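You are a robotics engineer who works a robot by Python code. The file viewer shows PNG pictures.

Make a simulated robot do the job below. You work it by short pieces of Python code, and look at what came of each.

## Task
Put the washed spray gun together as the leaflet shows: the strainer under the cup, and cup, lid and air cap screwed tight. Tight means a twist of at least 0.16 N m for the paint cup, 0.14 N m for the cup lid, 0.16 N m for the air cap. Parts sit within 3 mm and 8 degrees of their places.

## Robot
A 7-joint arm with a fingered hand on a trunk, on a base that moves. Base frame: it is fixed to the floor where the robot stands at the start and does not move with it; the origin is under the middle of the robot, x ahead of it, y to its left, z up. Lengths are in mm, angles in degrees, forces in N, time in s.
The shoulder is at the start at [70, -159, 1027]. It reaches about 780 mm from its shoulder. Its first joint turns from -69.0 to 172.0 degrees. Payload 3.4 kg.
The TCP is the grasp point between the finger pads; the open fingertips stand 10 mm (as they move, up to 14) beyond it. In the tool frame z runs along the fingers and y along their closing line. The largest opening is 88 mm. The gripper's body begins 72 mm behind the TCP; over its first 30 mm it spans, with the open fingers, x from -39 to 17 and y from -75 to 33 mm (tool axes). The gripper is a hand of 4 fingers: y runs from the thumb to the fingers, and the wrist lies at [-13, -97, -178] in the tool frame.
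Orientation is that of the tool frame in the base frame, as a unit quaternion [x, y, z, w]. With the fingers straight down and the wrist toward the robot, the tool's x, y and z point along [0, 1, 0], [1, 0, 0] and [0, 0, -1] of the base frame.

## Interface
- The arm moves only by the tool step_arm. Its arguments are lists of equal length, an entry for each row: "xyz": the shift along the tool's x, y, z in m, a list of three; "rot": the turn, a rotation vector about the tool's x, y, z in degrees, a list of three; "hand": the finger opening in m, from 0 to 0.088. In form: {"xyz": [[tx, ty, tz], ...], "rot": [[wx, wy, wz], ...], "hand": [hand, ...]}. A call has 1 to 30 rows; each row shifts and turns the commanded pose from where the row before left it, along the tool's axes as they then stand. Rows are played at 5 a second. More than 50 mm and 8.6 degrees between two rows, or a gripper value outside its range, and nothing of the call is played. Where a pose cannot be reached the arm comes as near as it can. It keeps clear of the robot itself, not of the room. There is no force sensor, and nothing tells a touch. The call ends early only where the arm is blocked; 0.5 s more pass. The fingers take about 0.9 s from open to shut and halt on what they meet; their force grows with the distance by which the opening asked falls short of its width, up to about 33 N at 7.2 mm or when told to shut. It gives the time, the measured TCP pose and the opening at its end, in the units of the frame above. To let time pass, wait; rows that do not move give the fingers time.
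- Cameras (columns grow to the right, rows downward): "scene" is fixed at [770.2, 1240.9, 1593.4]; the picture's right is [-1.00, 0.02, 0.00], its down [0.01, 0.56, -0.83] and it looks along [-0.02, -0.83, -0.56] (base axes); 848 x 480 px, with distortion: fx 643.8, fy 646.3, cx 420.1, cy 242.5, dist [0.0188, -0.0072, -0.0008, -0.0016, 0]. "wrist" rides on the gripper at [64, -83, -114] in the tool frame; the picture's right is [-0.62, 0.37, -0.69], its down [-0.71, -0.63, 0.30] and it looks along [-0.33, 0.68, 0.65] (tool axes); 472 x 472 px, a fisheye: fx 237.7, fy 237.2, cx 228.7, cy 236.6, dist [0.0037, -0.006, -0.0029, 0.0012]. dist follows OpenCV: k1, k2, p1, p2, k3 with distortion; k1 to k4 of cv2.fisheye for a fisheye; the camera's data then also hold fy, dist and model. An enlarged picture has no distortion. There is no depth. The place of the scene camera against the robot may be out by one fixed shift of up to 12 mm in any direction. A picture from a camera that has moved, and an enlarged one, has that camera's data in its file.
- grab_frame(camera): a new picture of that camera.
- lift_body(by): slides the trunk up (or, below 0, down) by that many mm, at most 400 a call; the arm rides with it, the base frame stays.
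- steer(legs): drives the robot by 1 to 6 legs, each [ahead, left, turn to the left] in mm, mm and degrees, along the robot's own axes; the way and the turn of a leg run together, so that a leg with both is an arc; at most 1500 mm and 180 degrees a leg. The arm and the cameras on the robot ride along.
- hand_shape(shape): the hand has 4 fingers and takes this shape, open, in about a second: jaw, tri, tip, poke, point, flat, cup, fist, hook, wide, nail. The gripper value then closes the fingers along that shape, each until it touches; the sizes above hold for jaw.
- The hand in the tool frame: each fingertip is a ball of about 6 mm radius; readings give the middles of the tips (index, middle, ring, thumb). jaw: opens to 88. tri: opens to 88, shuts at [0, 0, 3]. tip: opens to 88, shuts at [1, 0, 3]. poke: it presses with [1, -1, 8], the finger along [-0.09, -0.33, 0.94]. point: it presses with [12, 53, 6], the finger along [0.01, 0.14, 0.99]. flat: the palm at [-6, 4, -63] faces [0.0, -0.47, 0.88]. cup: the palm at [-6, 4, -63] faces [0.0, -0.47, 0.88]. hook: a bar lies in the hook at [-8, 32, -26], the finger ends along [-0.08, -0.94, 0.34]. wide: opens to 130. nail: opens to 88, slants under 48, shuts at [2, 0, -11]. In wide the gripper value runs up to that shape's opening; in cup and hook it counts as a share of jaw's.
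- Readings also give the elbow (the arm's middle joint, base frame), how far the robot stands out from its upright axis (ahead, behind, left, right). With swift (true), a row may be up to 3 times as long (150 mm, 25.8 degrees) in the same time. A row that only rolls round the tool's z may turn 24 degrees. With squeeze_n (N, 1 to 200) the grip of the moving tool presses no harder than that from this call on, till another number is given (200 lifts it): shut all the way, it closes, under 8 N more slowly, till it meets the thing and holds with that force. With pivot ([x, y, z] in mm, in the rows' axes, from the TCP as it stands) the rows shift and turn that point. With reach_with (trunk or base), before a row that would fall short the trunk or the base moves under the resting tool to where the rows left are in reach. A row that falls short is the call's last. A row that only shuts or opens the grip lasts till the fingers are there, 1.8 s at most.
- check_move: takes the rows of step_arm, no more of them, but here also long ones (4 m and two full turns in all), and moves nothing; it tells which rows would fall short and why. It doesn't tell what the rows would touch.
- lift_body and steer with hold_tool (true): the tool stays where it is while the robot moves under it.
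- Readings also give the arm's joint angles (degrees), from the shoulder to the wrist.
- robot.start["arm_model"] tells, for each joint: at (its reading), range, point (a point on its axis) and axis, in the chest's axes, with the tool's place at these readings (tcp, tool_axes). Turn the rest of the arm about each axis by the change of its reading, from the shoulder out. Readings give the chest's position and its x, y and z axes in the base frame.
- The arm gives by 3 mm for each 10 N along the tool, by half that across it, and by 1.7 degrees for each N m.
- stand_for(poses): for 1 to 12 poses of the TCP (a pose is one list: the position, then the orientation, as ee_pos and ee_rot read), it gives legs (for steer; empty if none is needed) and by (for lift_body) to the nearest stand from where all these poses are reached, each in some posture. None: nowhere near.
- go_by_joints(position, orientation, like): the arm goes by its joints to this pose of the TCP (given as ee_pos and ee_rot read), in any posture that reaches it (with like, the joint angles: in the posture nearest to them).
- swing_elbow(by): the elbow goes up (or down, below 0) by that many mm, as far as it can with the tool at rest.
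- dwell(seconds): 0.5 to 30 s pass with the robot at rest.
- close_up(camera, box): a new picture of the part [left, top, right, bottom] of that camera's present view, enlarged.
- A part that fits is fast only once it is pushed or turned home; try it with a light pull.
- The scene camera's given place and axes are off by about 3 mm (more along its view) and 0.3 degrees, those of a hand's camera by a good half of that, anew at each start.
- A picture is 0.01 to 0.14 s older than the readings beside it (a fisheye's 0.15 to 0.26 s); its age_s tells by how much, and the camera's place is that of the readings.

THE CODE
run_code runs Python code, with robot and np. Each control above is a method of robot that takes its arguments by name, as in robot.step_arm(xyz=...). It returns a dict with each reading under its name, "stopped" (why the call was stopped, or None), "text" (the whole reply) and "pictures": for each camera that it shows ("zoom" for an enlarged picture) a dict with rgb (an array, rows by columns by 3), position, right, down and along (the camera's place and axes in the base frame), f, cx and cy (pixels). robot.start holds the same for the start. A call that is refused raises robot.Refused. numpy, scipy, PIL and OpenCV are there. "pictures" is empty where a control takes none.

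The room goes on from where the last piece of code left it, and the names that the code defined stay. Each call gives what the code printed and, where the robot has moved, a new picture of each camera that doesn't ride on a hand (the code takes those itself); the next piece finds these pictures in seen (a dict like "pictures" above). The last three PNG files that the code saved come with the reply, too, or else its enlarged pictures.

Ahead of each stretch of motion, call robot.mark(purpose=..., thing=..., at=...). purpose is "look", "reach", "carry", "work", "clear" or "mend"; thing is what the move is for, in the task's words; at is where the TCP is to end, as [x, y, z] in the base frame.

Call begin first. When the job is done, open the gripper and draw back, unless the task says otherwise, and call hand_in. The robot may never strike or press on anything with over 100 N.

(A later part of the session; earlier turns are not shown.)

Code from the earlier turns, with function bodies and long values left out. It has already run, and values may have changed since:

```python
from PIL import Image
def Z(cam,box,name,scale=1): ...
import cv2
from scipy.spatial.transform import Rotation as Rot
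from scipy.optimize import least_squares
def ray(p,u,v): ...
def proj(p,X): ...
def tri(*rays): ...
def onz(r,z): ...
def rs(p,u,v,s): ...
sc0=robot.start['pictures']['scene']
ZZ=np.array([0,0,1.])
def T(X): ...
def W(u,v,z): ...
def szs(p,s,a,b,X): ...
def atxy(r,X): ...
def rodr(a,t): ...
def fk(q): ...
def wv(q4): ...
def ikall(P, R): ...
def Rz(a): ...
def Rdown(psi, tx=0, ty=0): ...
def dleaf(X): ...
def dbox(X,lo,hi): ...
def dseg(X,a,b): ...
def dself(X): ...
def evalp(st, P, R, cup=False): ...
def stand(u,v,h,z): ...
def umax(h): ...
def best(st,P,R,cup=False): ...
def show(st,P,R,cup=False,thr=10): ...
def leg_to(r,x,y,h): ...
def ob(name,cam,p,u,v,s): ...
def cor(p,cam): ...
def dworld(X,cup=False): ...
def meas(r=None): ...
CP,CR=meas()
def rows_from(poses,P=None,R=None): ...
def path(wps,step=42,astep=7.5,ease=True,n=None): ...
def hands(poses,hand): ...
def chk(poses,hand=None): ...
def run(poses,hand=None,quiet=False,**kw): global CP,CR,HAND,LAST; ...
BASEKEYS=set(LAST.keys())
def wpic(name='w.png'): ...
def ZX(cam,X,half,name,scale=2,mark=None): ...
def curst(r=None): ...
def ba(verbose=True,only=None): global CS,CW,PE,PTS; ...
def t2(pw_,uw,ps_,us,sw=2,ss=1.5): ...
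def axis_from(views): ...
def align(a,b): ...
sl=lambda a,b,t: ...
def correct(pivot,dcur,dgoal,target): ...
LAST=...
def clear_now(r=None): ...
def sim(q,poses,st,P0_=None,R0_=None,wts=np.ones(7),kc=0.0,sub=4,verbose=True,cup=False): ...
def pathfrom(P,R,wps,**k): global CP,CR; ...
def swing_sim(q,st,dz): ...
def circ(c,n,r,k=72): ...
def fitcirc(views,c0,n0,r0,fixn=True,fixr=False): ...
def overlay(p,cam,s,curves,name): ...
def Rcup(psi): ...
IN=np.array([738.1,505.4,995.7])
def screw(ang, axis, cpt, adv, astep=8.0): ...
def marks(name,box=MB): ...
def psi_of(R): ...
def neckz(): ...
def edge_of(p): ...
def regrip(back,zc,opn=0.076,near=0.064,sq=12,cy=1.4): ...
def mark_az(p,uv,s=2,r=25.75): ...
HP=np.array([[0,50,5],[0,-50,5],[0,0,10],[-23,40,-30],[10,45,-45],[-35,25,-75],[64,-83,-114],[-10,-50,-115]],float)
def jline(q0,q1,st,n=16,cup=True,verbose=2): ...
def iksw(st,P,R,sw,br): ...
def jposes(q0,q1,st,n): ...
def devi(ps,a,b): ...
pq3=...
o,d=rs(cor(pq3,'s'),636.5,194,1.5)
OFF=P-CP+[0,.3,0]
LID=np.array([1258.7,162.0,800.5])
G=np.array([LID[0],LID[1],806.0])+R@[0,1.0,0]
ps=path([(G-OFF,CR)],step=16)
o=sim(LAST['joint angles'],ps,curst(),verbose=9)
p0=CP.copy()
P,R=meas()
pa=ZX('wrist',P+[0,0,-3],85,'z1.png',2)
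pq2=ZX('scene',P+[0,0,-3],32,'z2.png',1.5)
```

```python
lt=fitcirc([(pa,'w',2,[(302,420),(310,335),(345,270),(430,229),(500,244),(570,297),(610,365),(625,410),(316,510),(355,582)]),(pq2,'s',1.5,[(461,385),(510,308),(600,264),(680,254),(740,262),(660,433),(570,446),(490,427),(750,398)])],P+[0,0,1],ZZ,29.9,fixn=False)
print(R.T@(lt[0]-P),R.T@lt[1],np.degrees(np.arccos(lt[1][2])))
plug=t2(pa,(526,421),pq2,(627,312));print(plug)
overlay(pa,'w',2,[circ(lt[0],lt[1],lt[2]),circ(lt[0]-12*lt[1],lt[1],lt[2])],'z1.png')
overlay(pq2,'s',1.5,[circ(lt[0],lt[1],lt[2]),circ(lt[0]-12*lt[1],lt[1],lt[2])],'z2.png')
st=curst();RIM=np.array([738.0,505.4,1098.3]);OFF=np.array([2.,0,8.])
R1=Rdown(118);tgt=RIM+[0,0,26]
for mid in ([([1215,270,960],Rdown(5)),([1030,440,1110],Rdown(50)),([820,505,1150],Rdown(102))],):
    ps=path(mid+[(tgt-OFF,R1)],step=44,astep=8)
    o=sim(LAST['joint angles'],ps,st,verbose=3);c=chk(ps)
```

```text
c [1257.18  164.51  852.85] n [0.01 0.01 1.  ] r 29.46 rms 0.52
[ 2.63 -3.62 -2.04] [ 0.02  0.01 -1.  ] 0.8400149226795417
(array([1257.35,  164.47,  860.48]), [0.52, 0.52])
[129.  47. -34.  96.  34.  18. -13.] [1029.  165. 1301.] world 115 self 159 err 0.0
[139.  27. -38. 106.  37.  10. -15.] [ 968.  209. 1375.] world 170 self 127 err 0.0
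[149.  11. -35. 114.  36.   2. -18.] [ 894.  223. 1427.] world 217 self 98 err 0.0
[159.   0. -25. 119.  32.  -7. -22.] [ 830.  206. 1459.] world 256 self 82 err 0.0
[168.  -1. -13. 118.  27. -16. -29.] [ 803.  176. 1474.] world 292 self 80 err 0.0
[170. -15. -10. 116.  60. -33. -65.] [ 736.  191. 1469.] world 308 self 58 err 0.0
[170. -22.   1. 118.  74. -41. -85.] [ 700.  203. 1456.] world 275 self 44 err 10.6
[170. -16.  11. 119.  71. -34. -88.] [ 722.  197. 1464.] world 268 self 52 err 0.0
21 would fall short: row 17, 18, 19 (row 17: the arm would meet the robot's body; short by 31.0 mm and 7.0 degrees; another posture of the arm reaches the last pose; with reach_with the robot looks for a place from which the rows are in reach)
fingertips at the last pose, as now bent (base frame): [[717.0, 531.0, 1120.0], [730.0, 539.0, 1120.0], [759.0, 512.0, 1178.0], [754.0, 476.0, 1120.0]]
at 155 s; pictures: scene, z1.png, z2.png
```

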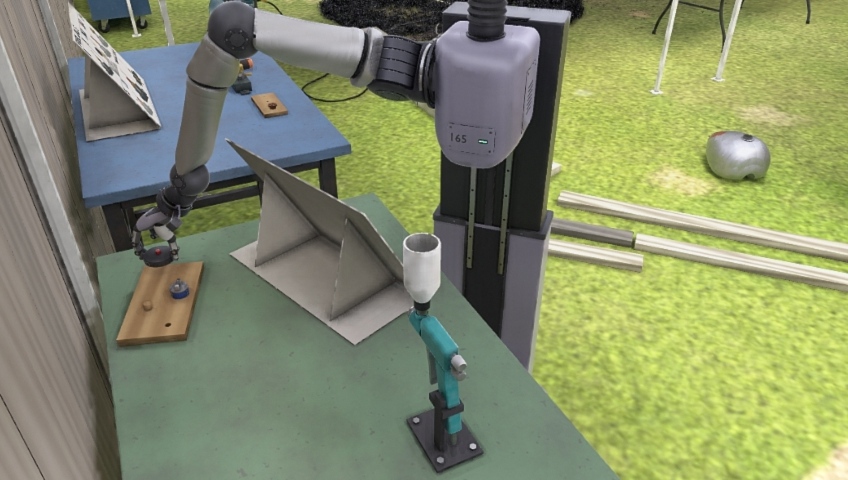

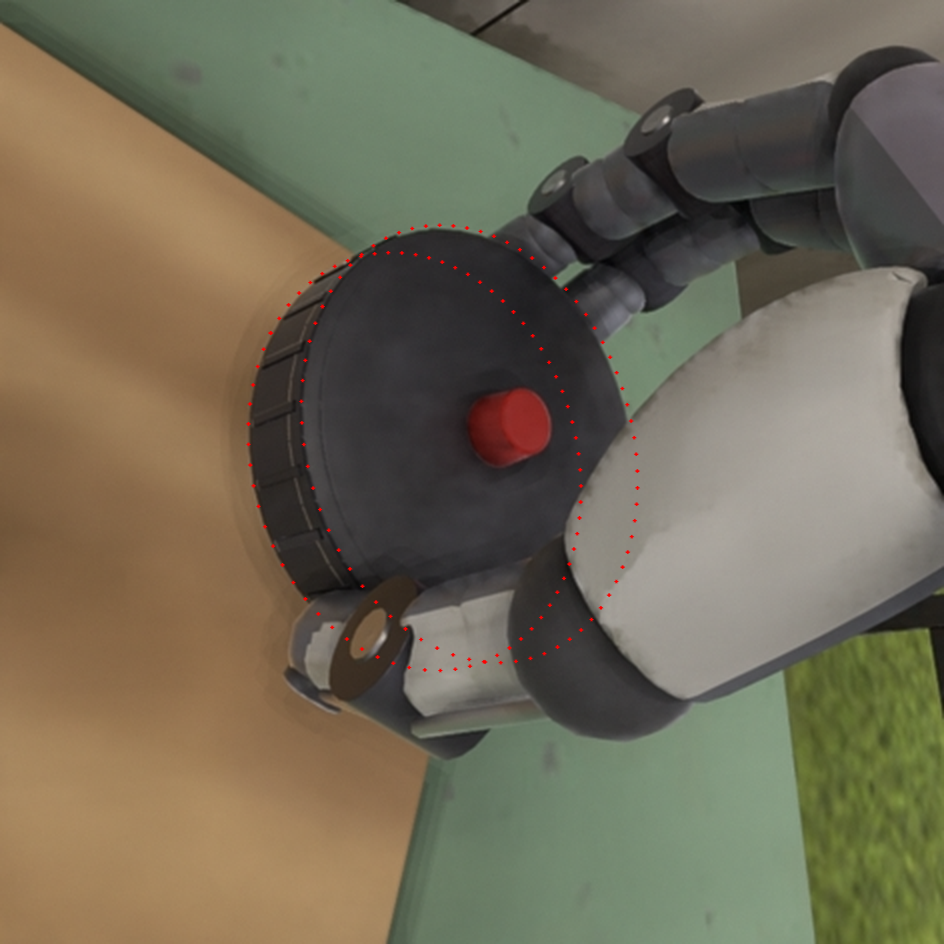

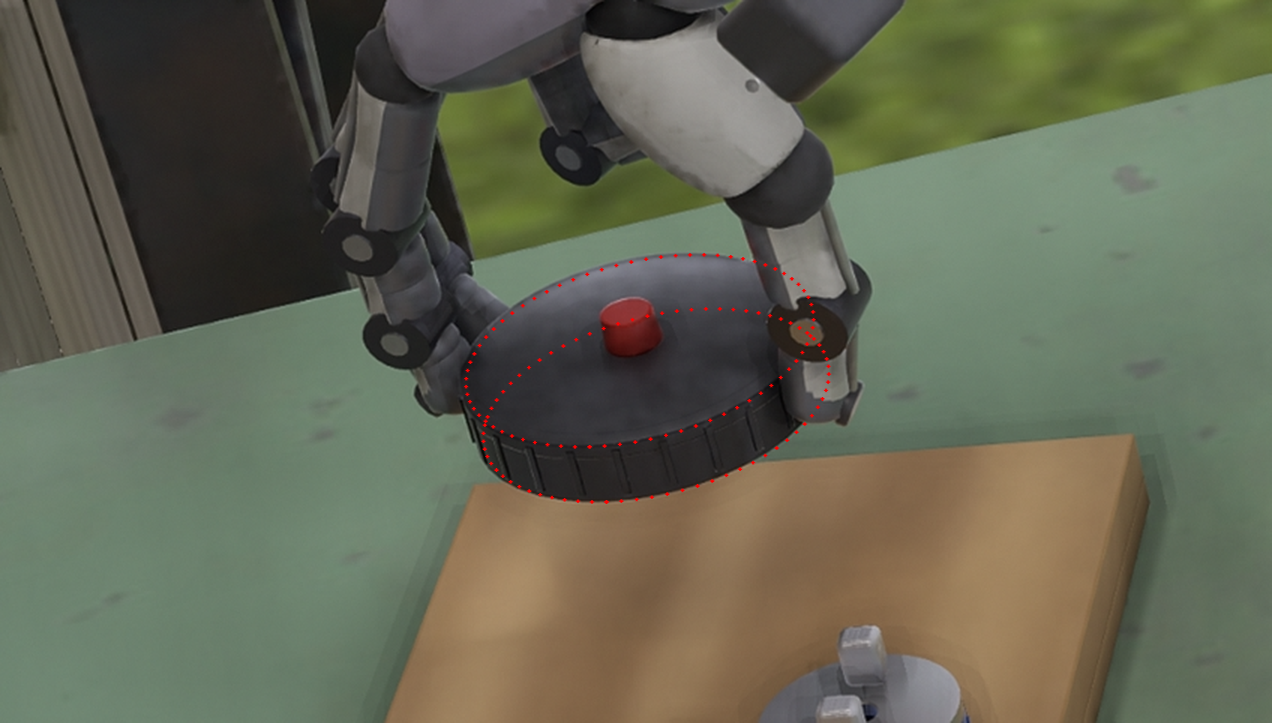

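```python
P,R=meas();OFFn=P-CP
for sw in (45,60,75):
    q1=iksw(st,tgt+[0,0,25],R1,sw,1);q0=np.array(LAST['joint angles']);jp=jposes(q0,q1,st,10)
    print(sw,q1.round(),jline(q0,q1,st,verbose=2 if sw==60 else 0))
    ps=path([(p-OFFn,q) for p,q in jp]+[(tgt-OFF,R1)],step=44,astep=8)
    o=sim(q0,ps,st,verbose=6)
```

```text
45 [ 150.   30.   46.  116.  126.   32. -167.] [107.86   9.44]
[126.  48. -31.  94.  34.  18. -13.] [1033.  165. 1289.] world 112 self 161 err 0.0
[130.  24. -17. 102.  35.   8. -19.] [ 961.  252. 1346.] world 182 self 117 err 0.0
[147.   7.  -1. 109.  27.  -7. -28.] [ 869.  249. 1423.] world 222 self 83 err 0.0
[166.   6.  22. 115.  16. -22. -41.] [ 827.  178. 1470.] world 295 self 87 err 0.0
[162.   8.  24. 119.  15. -16. -45.] [ 838.  190. 1464.] world 268 self 88 err 0.0
   [1259.  161.  852.] z [ 0.  0. -1.] psi -10 elbow [1033.  156. 1294.] arm 108 hand 64
   [1221.  256.  853.] z [-0.05  0.03 -1.  ] psi 1 elbow [1029.  165. 1301.] arm 132 hand 65
   [1171.  342.  869.] z [-0.1   0.03 -0.99] psi 13 elbow [1023.  174. 1308.] arm 154 hand 78
   [1111.  416.  899.] z [-0.14  0.02 -0.99] psi 27 elbow [1017.  182. 1317.] arm 173 hand 102
   [1041.  474.  939.] z [-0.17 -0.01 -0.99] psi 42 elbow [1010.  188. 1327.] arm 190 hand 143
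   [965. 513. 987.] z [-0.17 -0.05 -0.98] psi 59 elbow [1002.  193. 1337.] arm 205 hand 124
   [ 886.  531. 1041.] z [-0.13 -0.07 -0.99] psi 77 elbow [ 994.  197. 1348.] arm 185 hand 84
   [ 809.  529. 1096.] z [-0.07 -0.06 -1.  ] psi 97 elbow [ 986.  199. 1359.] arm 188 hand 46
   [ 738.  506. 1149.] z [ 0.  0. -1.] psi 118 elbow [ 977.  200. 1370.] arm 218 hand 9
60 [ 137.   38.   60.  116.  110.   43. -157.] [107.86   9.44]
[125.  48. -30.  94.  34.  19. -13.] [1033.  165. 1288.] world 110 self 161 err 0.0
[126.  25. -14. 101.  35.  11. -19.] [ 966.  258. 1332.] world 169 self 118 err 0.0
[143.   5.   0. 109.  28.  -4. -27.] [ 865.  264. 1413.] world 204 self 79 err 0.0
[165.   6.  22. 115.  17. -21. -41.] [ 825.  180. 1470.] world 294 self 86 err 0.0
[162.   8.  24. 119.  15. -16. -45.] [ 837.  190. 1464.] world 268 self 88 err 0.0
75 [ 121.   43.   78.  116.   99.   55. -153.] [107.86   3.14]
[125.  49. -30.  94.  34.  19. -13.] [1034.  164. 1286.] world 109 self 161 err 0.0
[122.  26. -12. 101.  36.  15. -19.] [ 974.  262. 1313.] world 155 self 121 err 0.0
[137.   3.  -0. 108.  33.  -0. -26.] [ 864.  288. 1391.] world 179 self 72 err 0.0
[161.   3.  19. 115.  20. -18. -40.] [ 822.  202. 1463.] world 270 self 80 err 0.0
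[162.   7.  24. 119.  17. -16. -47.] [ 836.  190. 1464.] world 268 self 87 err 0.0
at 155 s; pictures: none, as the robot has not moved
```

```python
import time
rng=np.random.default_rng(0);q0=np.array(LAST['joint angles']);res_=[];t0=time.time()
def mk(x):
    return path([([1225+x[0],255+x[1],950+x[2]],Rdown(0+x[3],x[4],x[5])),([1030+x[6],440+x[7],1090+x[8]],Rdown(45+x[9],x[10],x[11])),([820,505,1145],Rdown(100+x[12],x[13],x[14])),(tgt-OFF,R1)],step=44,astep=8)
sg=np.array([15,25,25,15,12,12,40,30,30,20,15,15,8,5,5])
def cost(x):
    ps=mk(x);o=sim(q0,ps,st,sub=2,verbose=0);q=o[-1][0]
    cw=min(a[2] for a in o);cs=min(a[3] for a in o);hw=min(dworld(p+OFF+HP@r_.T).min() for p,r_ in ps)
    return (np.abs(q-[130,40,65,117,102,46,-153])@[.3,.3,.5,0,.3,1,.2])+max(0,90-cw)+max(0,80-cs)+2*max(0,55-hw)+1.5*len(ps)+0.5*np.sum((x/sg)**2),q,len(ps)
mu=np.zeros(15);s_=sg*1.2
for it in range(6):
    X=mu+s_*rng.standard_normal((24,15));C=[cost(x) for x in X];k=np.argsort([c[0] for c in C])[:6]
    mu=X[k].mean(0);s_=.6*s_+.4*X[k].std(0);print(it,round(C[k[0]][0]),C[k[0]][1].round(),C[k[0]][2],round(time.time()-t0));xb=X[k[0]]
    if time.time()-t0>60: break
print(xb.round(),mu.round(),cost(mu))
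```

```text
0 199 [162.   8.  25. 119.  14. -16. -44.] 25 4
1 163 [ 150.   26.   40.  119.  126.   24. -167.] 29 8
2 100 [ 150.   26.   40.  119.  126.   24. -166.] 26 11
3 122 [ 153.   23.   37.  119.  134.   21. -172.] 26 15
4 110 [ 153.   23.   37.  119.  134.   21. -172.] 23 18
5 160 [ 153.   23.   37.  119.  133.   21. -172.] 26 21
[-16. -47.  -1.  11.  12.  15.  25.  29. -55. -11. -18.  20.   8.   5.  10.] [ -9. -43. -15.   4.  10.   5.   1.  22. -59.   3. -10.  14.   3.   3.   5.] (np.float64(187.43367758939303), array([161.74,   8.8 ,  25.09, 118.69,  11.4 , -15.86, -41.78]), 21)
at 155 s; pictures: none, as the robot has not moved
```

```python
ps=path([(CP+[-12,18,70],CR)],step=22)
q0=sim(LAST['joint angles'],ps,st,verbose=0)[-1][0]
tg=RIM+[12,2,66];q1=iksw(st,tg,R1,65,1);print(q0.round(),q1.round())
print(jline(q0,q1,st,verbose=2))
jp=jposes(q0,q1,st,60);print('dev',devi(jp,ps[-1][0]+OFFn,tg))
print('lid-cup',min(max(np.linalg.norm(p[:2]-RIM[:2])-70,p[2]-13-RIM[2]) for p,_ in jp))
```

```text
[136.  37. -42. 103.  39.  13. -12.] [ 135.   41.   65.  114.  111.   48. -160.]
   [1245.  180.  911.] z [-0.  0. -1.] psi -10 elbow [1002.  183. 1345.] arm 131 hand 85
   [1202.  269.  897.] z [-0.05  0.01 -1.  ] psi 3 elbow [1002.  188. 1343.] arm 148 hand 82
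   [1149.  349.  899.] z [-0.1  -0.01 -1.  ] psi 16 elbow [1000.  192. 1342.] arm 162 hand 95
   [1086.  417.  916.] z [-0.13 -0.03 -0.99] psi 30 elbow [ 998.  196. 1342.] arm 174 hand 124
   [1018.  471.  947.] z [-0.14 -0.07 -0.99] psi 45 elbow [ 996.  199. 1344.] arm 186 hand 156
   [946. 507. 990.] z [-0.14 -0.1  -0.99] psi 61 elbow [ 994.  200. 1347.] arm 197 hand 106
   [ 876.  526. 1043.] z [-0.11 -0.11 -0.99] psi 79 elbow [ 991.  201. 1350.] arm 179 hand 79
   [ 809.  526. 1102.] z [-0.05 -0.08 -1.  ] psi 98 elbow [ 989.  199. 1354.] arm 194 hand 45
   [ 750.  508. 1164.] z [ 0.  0. -1.] psi 118 elbow [ 988.  197. 1358.] arm 234 hand 26
[131.45  19.93]
dev 159.92573883067544
lid-cup -0.08013226732389
at 155 s; pictures: none, as the robot has not moved
```

```python
tg=RIM+[72,8,62];R1a=Rdown(112);q1=iksw(st,tg,R1a,65,1);print(q1.round(),jline(q0,q1,st,verbose=0))
jp=jposes(q0,q1,st,60);print('dev',devi(jp,ps[-1][0]+OFFn,tg),'lid-cup',min(max(np.linalg.norm(p[:2]-RIM[:2])-70,p[2]-13-RIM[2]) for p,_ in jp))
def gbj(P,R,like):
    global LAST,CP,CR
    r=robot.go_by_joints(position=[float(x) for x in P],orientation=[float(x) for x in Rot.from_matrix(R).as_quat()],like=[float(x) for x in like]);LAST=r
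    Pm,Rm=meas();print(r['t'],Pm,Pm-P,r['joint angles'],r['gripper_width'],r['stopped'],{k:v for k,v in r.items() if k not in BASEKEYS});CP,CR=np.array(P,float),R
    return np.linalg.norm(Pm-P)<15 and not r['stopped']
run(ps)
if gbj(tg,R1a,q1):
    ps=path([(RIM+[20,2,45],Rdown(117)),(RIM+[0,0,27],R1)],step=25)
    run(ps);print(LAST['fingertips'])
    P,R=meas()
    pa=ZX('wrist',P+[0,0,-15],85,'z1.png',2)
    pq2=ZX('scene',P+[0,0,-15],40,'z2.png',1.5)
```

```text
[ 139.   46.   57.  112.  112.   48. -164.] [131.45  60.09]
dev 143.39671025241964 lid-cup 24.595373248196722
t 156.1 pos [1246.   180.6  919.9] err [1.32 0.17 8.8 ] rot err [ 0.31 -0.19  0.02] w 54.0 q [137.3, 35.3, -43.8, 103.2, 38.5, 11.7, -11.6] elbow [993.8, 183.0, 1351.9] chest z 1206.0  {"joints allow a turn about the tool's z of": [130.0, -30.0]}
159.7 [ 810.5  512.2 1161. ] [ 0.5 -1.2  0.7] [138.5, 46.3, 57.9, 112.1, 111.9, 48.6, -164.0] 53.6 None {}
t 161.1 pos [ 737.1  504.9 1126.2] err [-0.9 -0.5  0.9] rot err [-0.14  0.08 -0.34] w 53.3 q [136.1, 38.1, 58.5, 117.8, 106.6, 40.8, -154.8] elbow [978.2, 206.6, 1363.3] chest z 1203.8  {"joints allow a turn about the tool's z of": [360.0, -10.0]}
[[7.0, 33.0, 4.3], [-7.1, 34.6, 2.9], [-20.7, -4.5, -55.5], [-1.4, -33.2, 3.1]]
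at 161 s; pictures: scene, z1.png, z2.png
```

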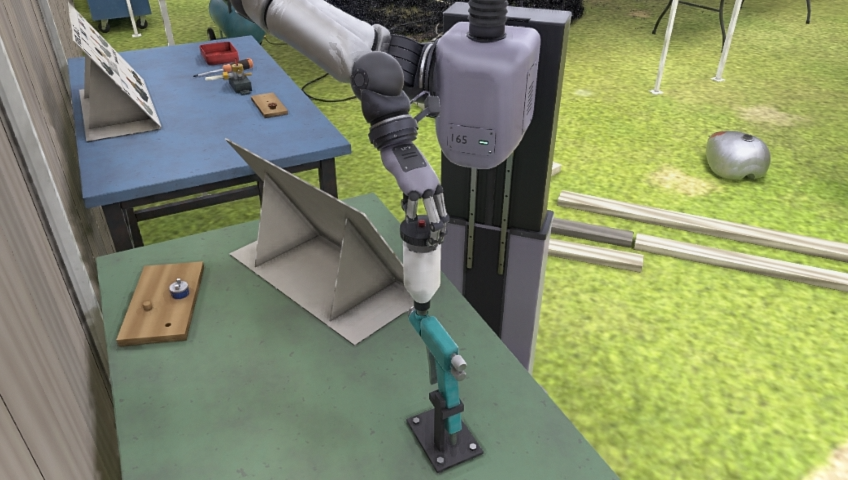

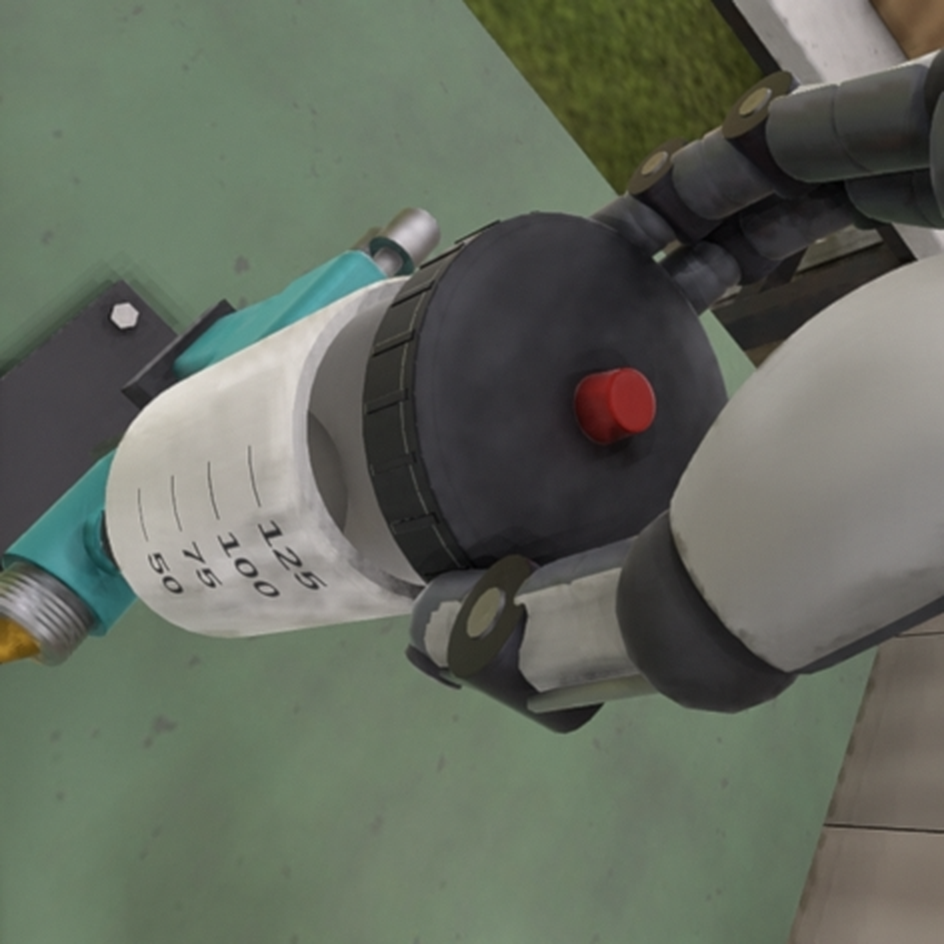

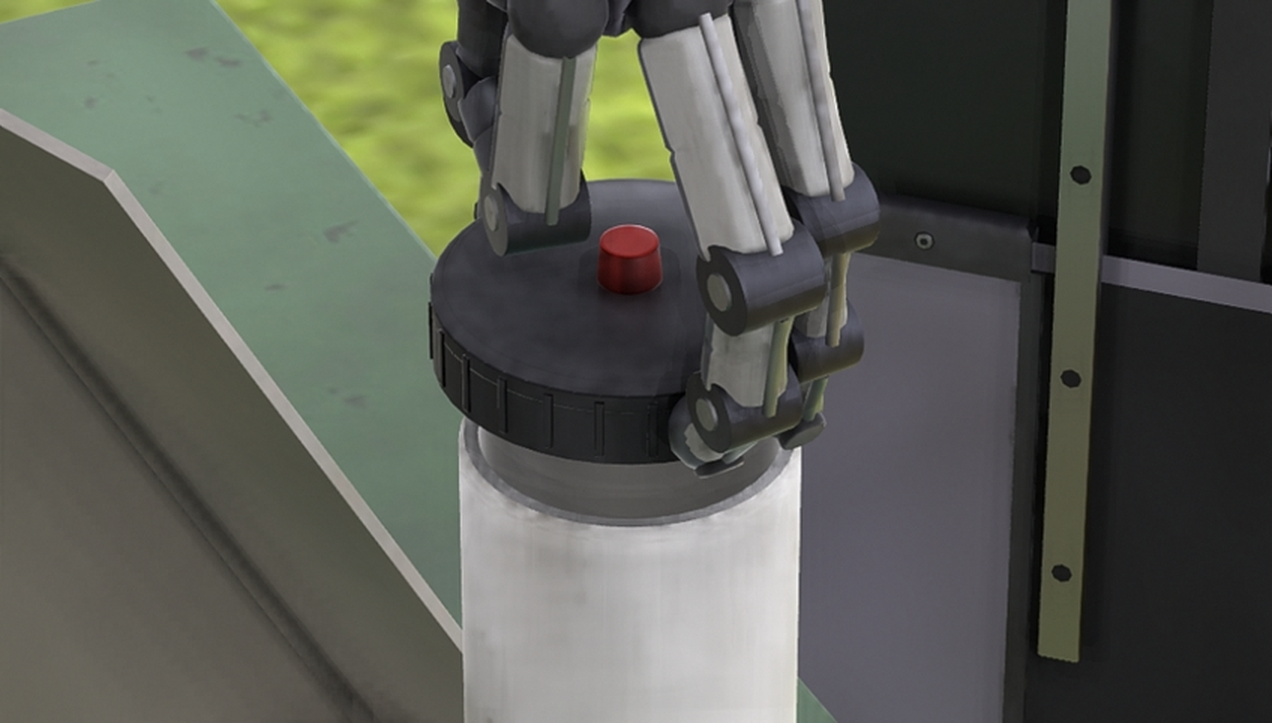

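```python
lt=fitcirc([(pa,'w',2,[(414,400),(423,315),(460,250),(540,211),(605,224),(670,275),(710,340),(726,385),(430,490),(467,560)]),(pq2,'s',1.5,[(431,285),(445,250),(475,220),(595,182),(640,179),(670,182),(460,348),(540,388),(620,397),(680,394)])],P+[0,0,1],ZZ,29.6,fixn=False)
plug=t2(pa,(630,400),pq2,(629,240));print(plug)
cr=fitcirc([(pa,'w',2,[(307,440),(312,380),(330,340),(370,300),(318,495),(345,545),(385,575)]),(pq2,'s',1.5,[(479,432),(500,475),(560,508),(630,518),(700,507),(760,475),(781,440)])],RIM,ZZ,22.85,fixr=True)
print(R.T@(lt[0]-P),np.degrees(np.arccos(lt[1][2])),lt[0]-cr[0])
overlay(pa,'w',2,[circ(lt[0],lt[1],lt[2]),circ(lt[0]-12*lt[1],lt[1],lt[2]),circ(cr[0],ZZ,22.85)],'z1.png')
overlay(pq2,'s',1.5,[circ(lt[0],lt[1],lt[2]),circ(lt[0]-12*lt[1],lt[1],lt[2]),circ(cr[0],ZZ,22.85)],'z2.png')
```

```text
c [ 738.77  507.11 1126.39] n [0.01 0.01 1.  ] r 29.69 rms 0.23
(array([ 738.68,  506.86, 1134.41]), [0.52, 0.52])
c [ 736.61  502.53 1096.58] n [0. 0. 1.] r 22.89 rms 0.97
[-2.5   1.18 -0.2 ] 0.897581489901968 [ 2.15  4.58 29.82]
at 161 s; pictures: z1.png, z2.png
```

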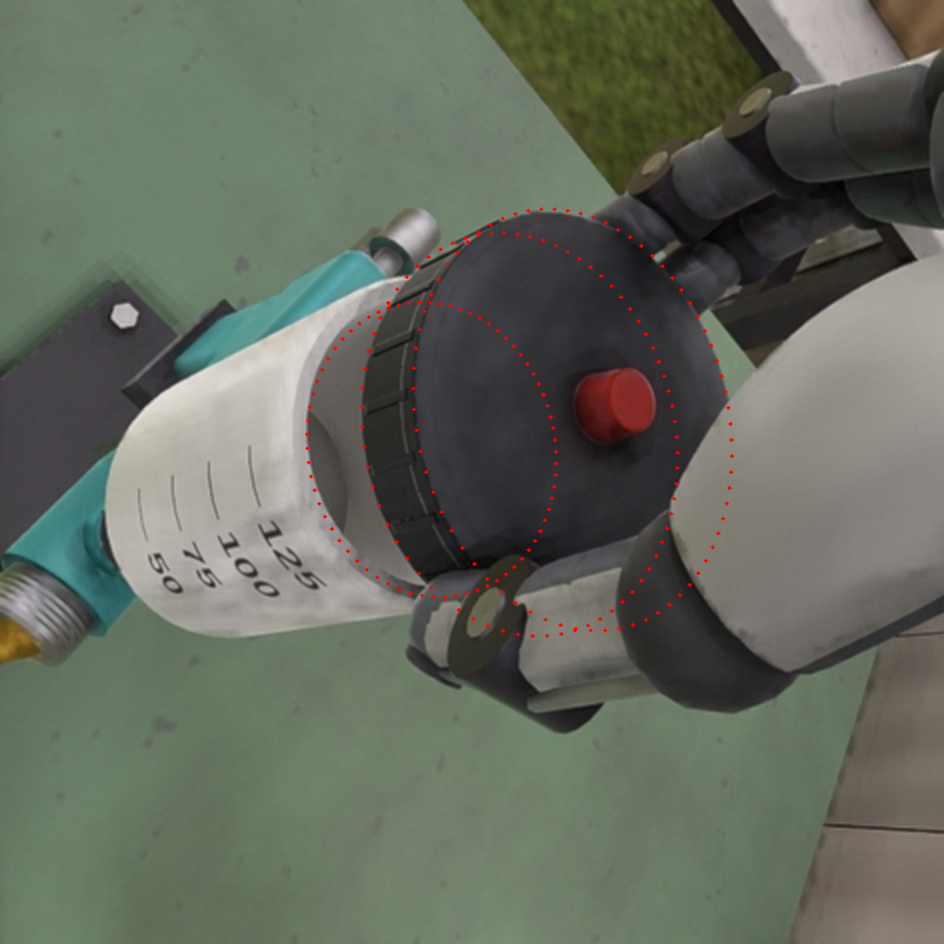

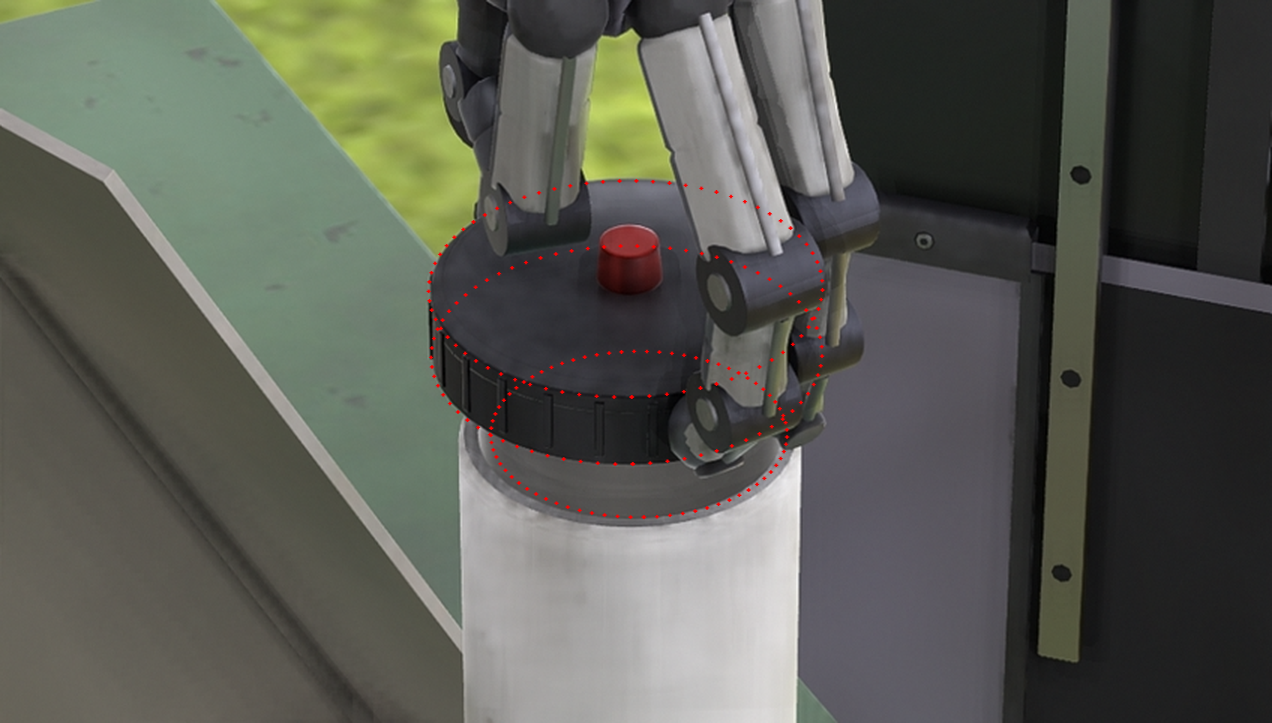

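```python
from scipy.ndimage import map_coordinates,gaussian_filter
def snap(p,cam,s,c,n,r,pred,w=5,sign=0,k=120):
    g=gaussian_filter(p['rgb'].astype(float).mean(2),0.7);C=circ(c,n,r,k)[:-1];cc=cor(p,cam)
    uv=proj(cc,C);tg=np.roll(uv,-1,0)-np.roll(uv,1,0);nm=np.stack([tg[:,1],-tg[:,0]],1);nm/=np.linalg.norm(nm,axis=1)[:,None]
    ce=proj(cc,c)[0];nm*=np.sign(((uv-ce)*nm).sum(1))[:,None];out=[];t=np.arange(-w,w+.01,.25)
    for a,b in zip(uv,nm):
        if not pred(*((a+.5)*s-.5)): continue
        pr=map_coordinates(g,[(a[1]+t*b[1]),(a[0]+t*b[0])],order=3,mode='nearest');d=np.gradient(pr);d=np.abs(d) if sign==0 else d*sign
        j=d.argmax()
        if 0<j<len(t)-1 and d[j]>0.4: out.append(tuple((a+t[j]*b+.5)*s-.5))
    return out
def dots(p,s,pts,name):
    im=np.array(Image.fromarray(p['rgb']).resize((int(p['rgb'].shape[1]*s),int(p['rgb'].shape[0]*s)),Image.LANCZOS))
    for q in pts: cv2.circle(im,(int(round(q[0]*8)),int(round(q[1]*8))),12,(255,0,0),-1,cv2.LINE_AA,3)
    Image.fromarray(im).save(name)
e1=snap(pa,'w',2,cr[0],ZZ,22.85,lambda u,v:u<400 and not(u>365 and v<450),sign=1)
e2=snap(pq2,'s',1.5,RIM,ZZ,22.85,lambda u,v:v>440 and not(u>690 and v<485),sign=1)
cr=fitcirc([(pa,'w',2,e1),(pq2,'s',1.5,e2)],RIM,ZZ,22.85)
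cw_=fitcirc([(pa,'w',2,e1)],RIM,ZZ,22.85,fixr=True)
e3=snap(pa,'w',2,lt[0],lt[1],lt[2],lambda u,v:v<390 and u>505 and not(590<u<705),sign=1)
e4=snap(pa,'w',2,lt[0]-12*lt[1],lt[1],lt[2],lambda u,v:u<425 and 310<v<575,sign=1)
e5=snap(pq2,'s',1.5,lt[0]-12*lt[1],lt[1],lt[2],lambda u,v:v>370 and u<665,sign=1)
lb=fitcirc([(pa,'w',2,e4),(pq2,'s',1.5,e5)],lt[0]-[0,0,12],lt[1],29.6)
dots(pa,2,e1+e3+e4,'z1.png');dots(pq2,1.5,e2+e5,'z2.png')
```

```text
c [ 736.85  503.58 1098.72] n [0. 0. 1.] r 24.89 rms 0.42
c [ 735.43  492.3  1115.73] n [-0.  0.  1.] r 22.85 rms 0.36
c [ 738.75  506.64 1113.85] n [0.01 0.01 1.  ] r 29.05 rms 0.1
at 161 s; pictures: z1.png, z2.png
```

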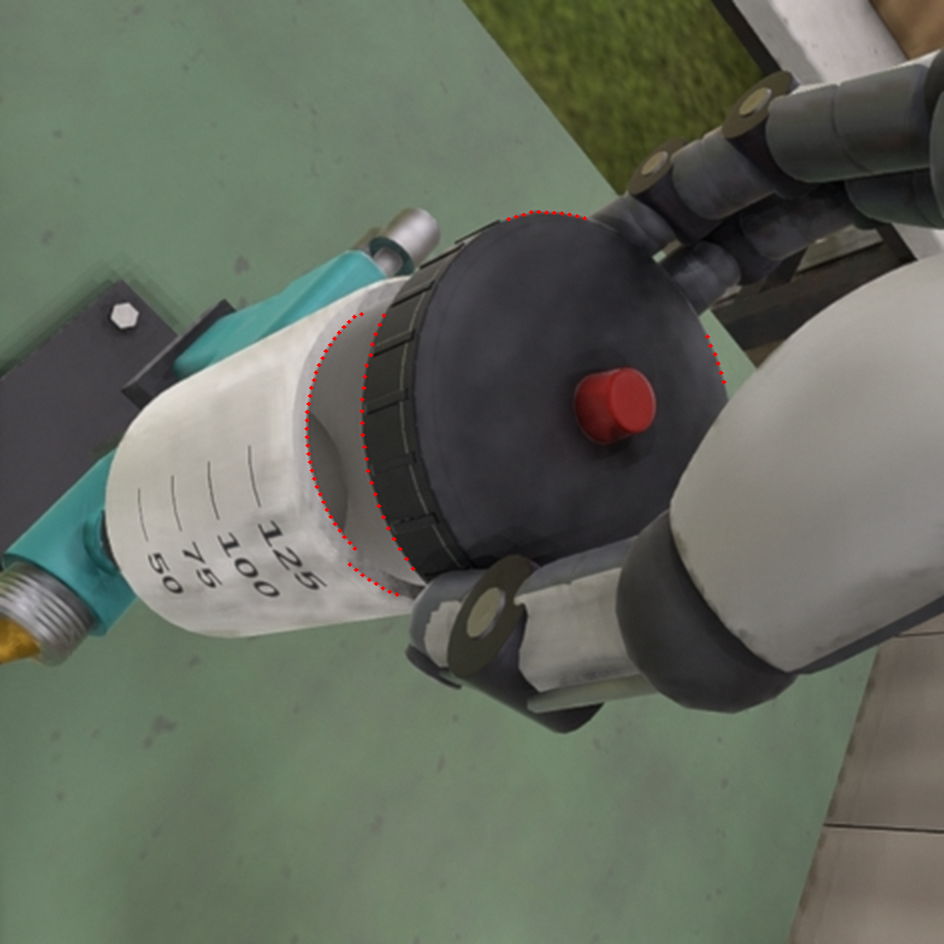

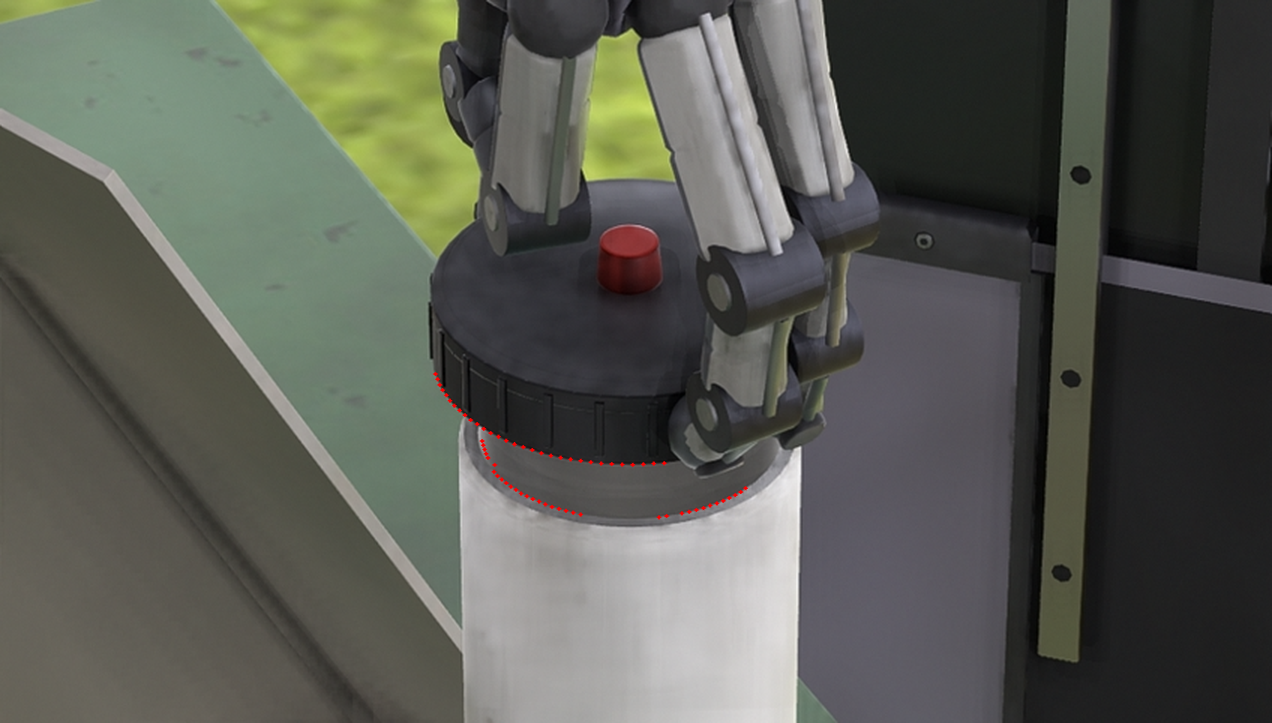

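```python
c=cor(pa,'w');e1i=[q for q in e1 if q[1]<552]
for z in (1096,1098.5,1101):
    X=np.array([onz(rs(c,*q,2),z) for q in e1i])
    s_=least_squares(lambda x:np.linalg.norm(X[:,:2]-x,axis=1)-22.85,RIM[:2]);print(z,s_.x,np.sqrt(np.mean(s_.fun**2)))
print('B2',onz(rs(c,124,316,2),PTS['B2'][2]),PTS['B2'])
for z in (1112,1114,1116):
    X=np.array([onz(rs(c,*q,2),z) for q in e4])
    s_=least_squares(lambda x:np.linalg.norm(X[:,:2]-x,axis=1)-29.4,RIM[:2]);print('lid',z,s_.x,np.sqrt(np.mean(s_.fun**2)))
overlay(pa,'w',2,[circ(RIM,ZZ,22.85),circ(RIM,ZZ,25.75),circ(RIM-[0,0,70.6],ZZ,25.75),circ(RIM-[0,0,112],ZZ,12.3)],'z1.png')
overlay(pq2,'s',1.5,[circ(RIM,ZZ,22.85),circ(RIM,ZZ,25.75)],'z2.png')
```

```text
1096 [735.19 503.42] 0.05975049508474023
1098.5 [735.18 502.05] 0.07070989340045866
1101 [735.17 500.67] 0.10510706433297673
B2 [660.7  600.05 787.96] [714.39 626.77 787.96]
lid 1112 [739.21 508.27] 0.0893329211737562
lid 1114 [739.12 507.06] 0.06924108749970828
lid 1116 [739.03 505.86] 0.05802385185978792
at 161 s; pictures: z1.png, z2.png
```

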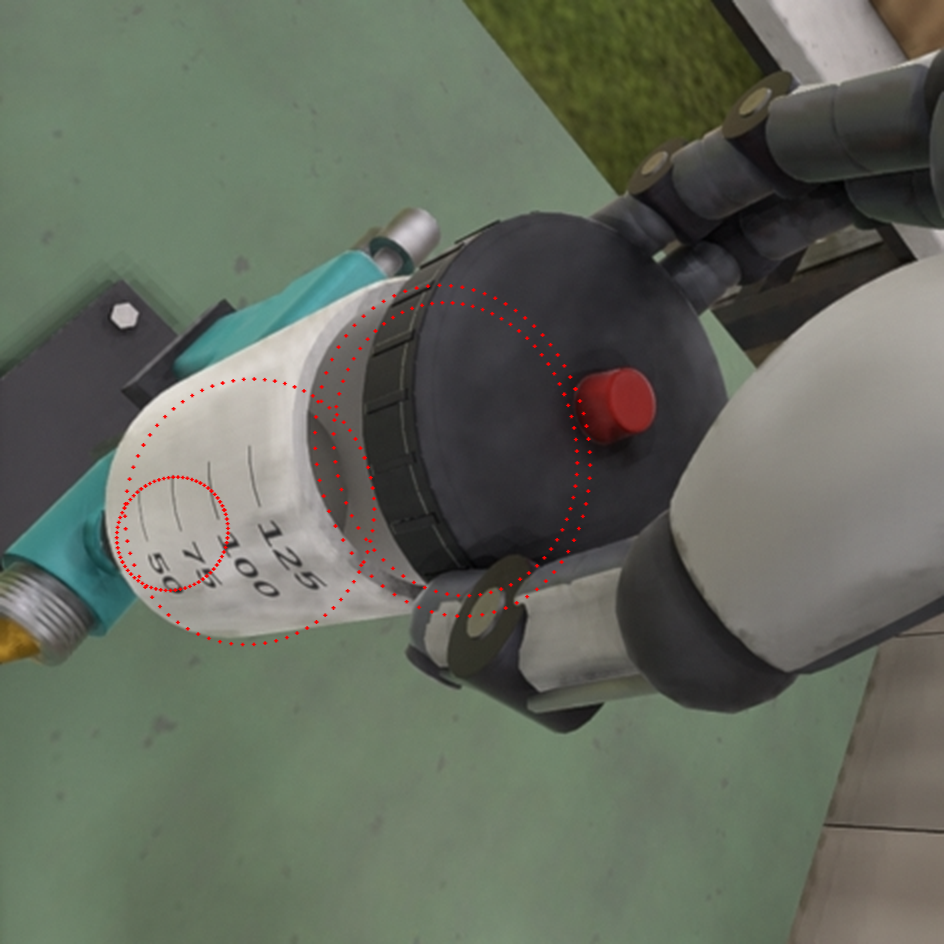

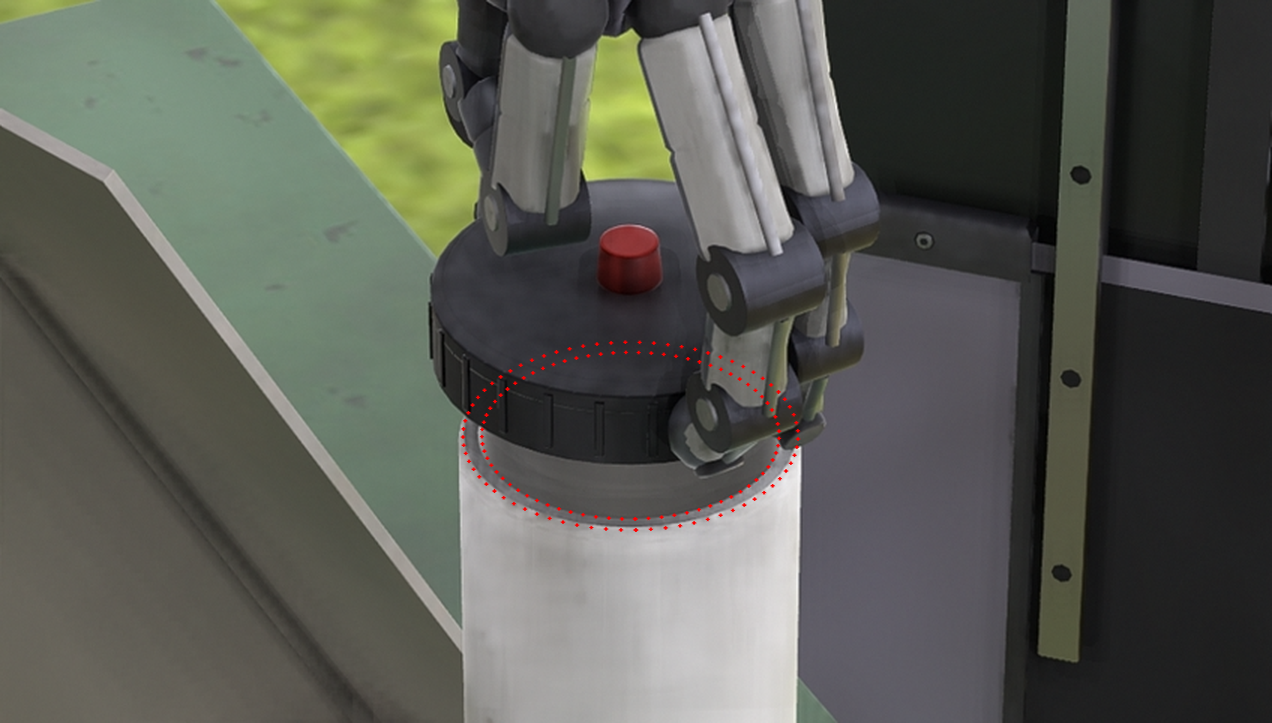

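```python
def settle():
    global LAST
    LAST=robot.dwell(seconds=0.5);return meas()
print(pa['age_s'],LAST['t'],LAST['ee_pos'])
P,R=settle();print(LAST['t'],P)
pa=ZX('wrist',P+[0,0,-15],85,'z1.png',2)
pq2=ZX('scene',P+[0,0,-15],40,'z2.png',1.5)
overlay(pa,'w',2,[circ(RIM,ZZ,22.85),circ(RIM-[0,0,70.6],ZZ,25.75),circ(lb[0],ZZ,29.3)],'z1.png')
overlay(pq2,'s',1.5,[circ(RIM,ZZ,22.85),circ(lb[0],ZZ,29.3)],'z2.png')
```

```text
0.236 161.1 [737.1, 504.9, 1126.2]
161.6 [ 739.2  505.7 1125.7]
at 162 s; pictures: scene, z1.png, z2.png
```

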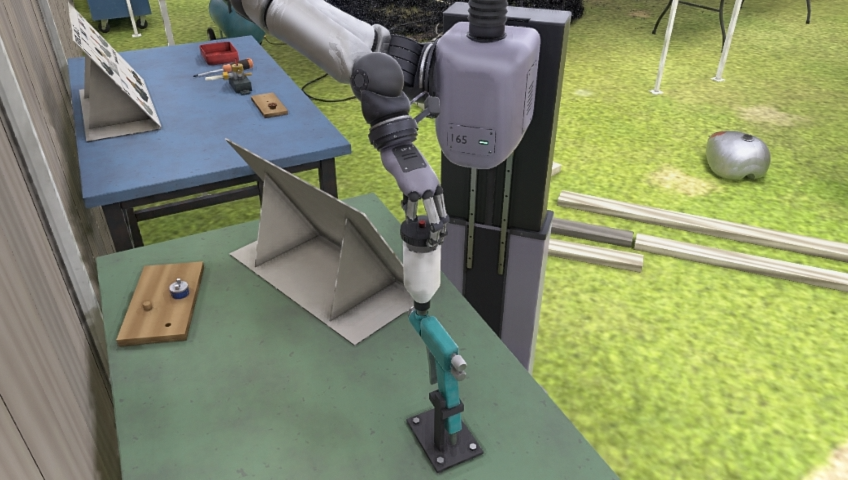

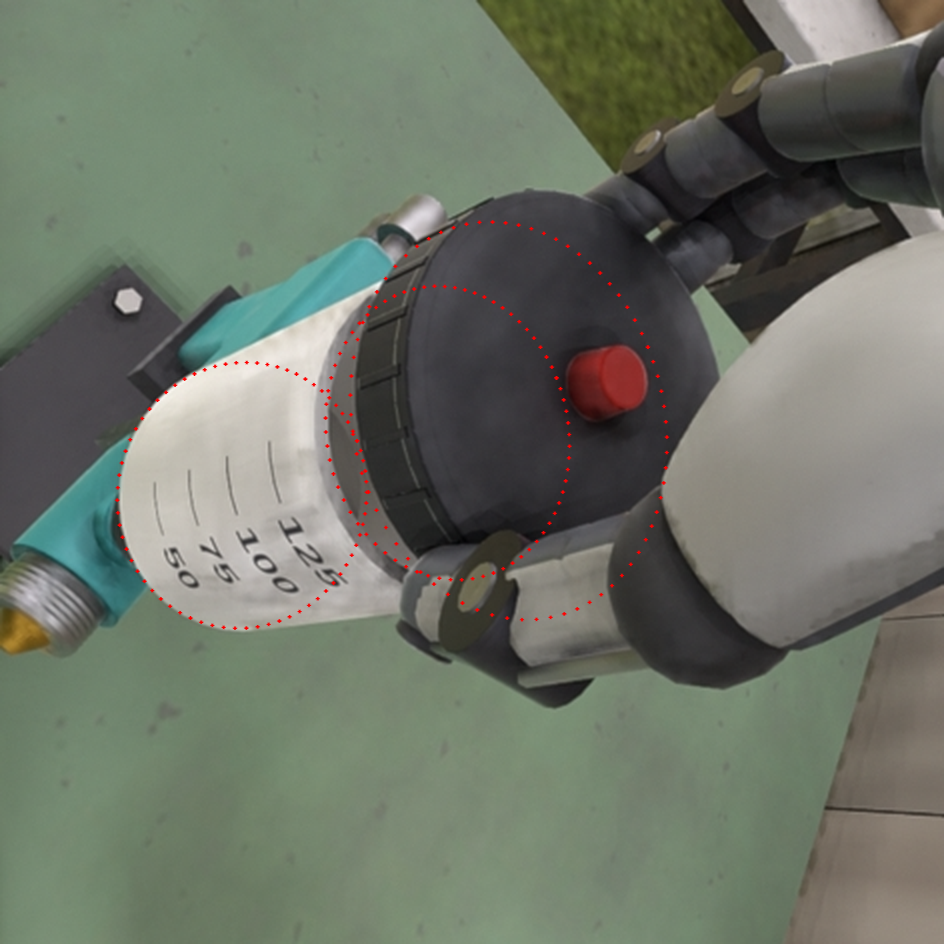

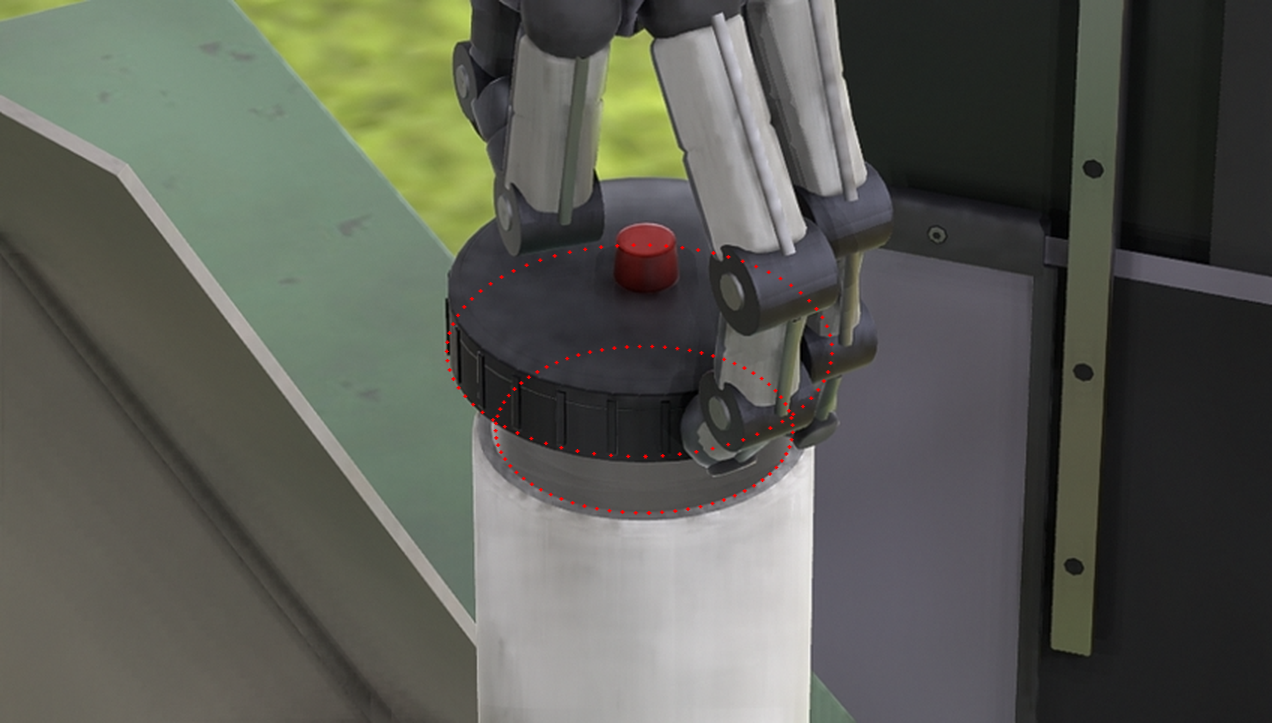

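```python
e4=snap(pa,'w',2,lb[0],ZZ,29.4,lambda u,v:u<415 and 290<v<550,sign=1)
e5=snap(pq2,'s',1.5,lb[0],ZZ,29.4,lambda u,v:v>370 and u<680,sign=1)
lb=fitcirc([(pa,'w',2,e4),(pq2,'s',1.5,e5)],lb[0],lt[1],29.4)
plug=t2(pa,(621,378),pq2,(646,238));print(plug)
e1=snap(pa,'w',2,RIM,ZZ,22.85,lambda u,v:u<350 and v<500,sign=1,w=3)
X=np.array([onz(rs(cor(pa,'w'),*q,2),1098.5) for q in e1]);s_=least_squares(lambda x:np.linalg.norm(X[:,:2]-x,axis=1)-22.85,RIM[:2]);print('rim',s_.x,np.sqrt(np.mean(s_.fun**2)))
print('B1',onz(rs(cor(pa,'w'),128,301,2),PTS['B1'][2]),PTS['B1'])
print(R.T@(plug[0]-P),R.T@(lb[0]-P),CP)
```

```text
c [ 737.85  507.62 1114.06] n [0.01 0.01 1.  ] r 29.58 rms 0.15
(array([ 738.08,  507.41, 1134.04]), [0.41, 0.41])
rim [737.95 505.69] 0.14980636827438465
B1 [662.88 603.67 788.06] [663.26 603.76 788.06]
[ 0.21  2.04 -8.34] [ 0.29  2.32 11.64] [ 738.   505.4 1125.3]
at 162 s; pictures: none, as the robot has not moved
```

```python
p0=CP+[0.1,-1.8,0]
run([(p0+[0,0,-z],CR) for z in (2,7,12,15,17.5,19.5)]);print(LAST['fingertips'])
P,R=settle();print(P-CP)
LB=[float(x) for x in np.r_[proj(cor(sc0,'s'),RIM)[0]-[53,30],proj(cor(sc0,'s'),RIM)[0]+[53,30]]]
pl0=Z('scene',LB,'z2.png',1.5)
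ml0=marks('z1.png')
```

```text
t 163.8 pos [ 738.8  503.7 1106.4] err [0.7 0.1 0.6] rot err [-0.03  0.11 -0.34] w 52.9 q [135.1, 37.9, 56.3, 119.7, 102.5, 37.9, -152.0] elbow [976.7, 208.1, 1358.8] chest z 1203.8  {"joints allow a turn about the tool's z of": [360.0, -10.0]}
[[6.7, 33.2, 4.4], [-7.5, 33.0, 3.6], [-20.7, -4.5, -55.5], [-0.5, -32.8, 3.0]]
[0.7 0.1 0.6]
at 164 s; pictures: scene, z2.png, z1.png
```

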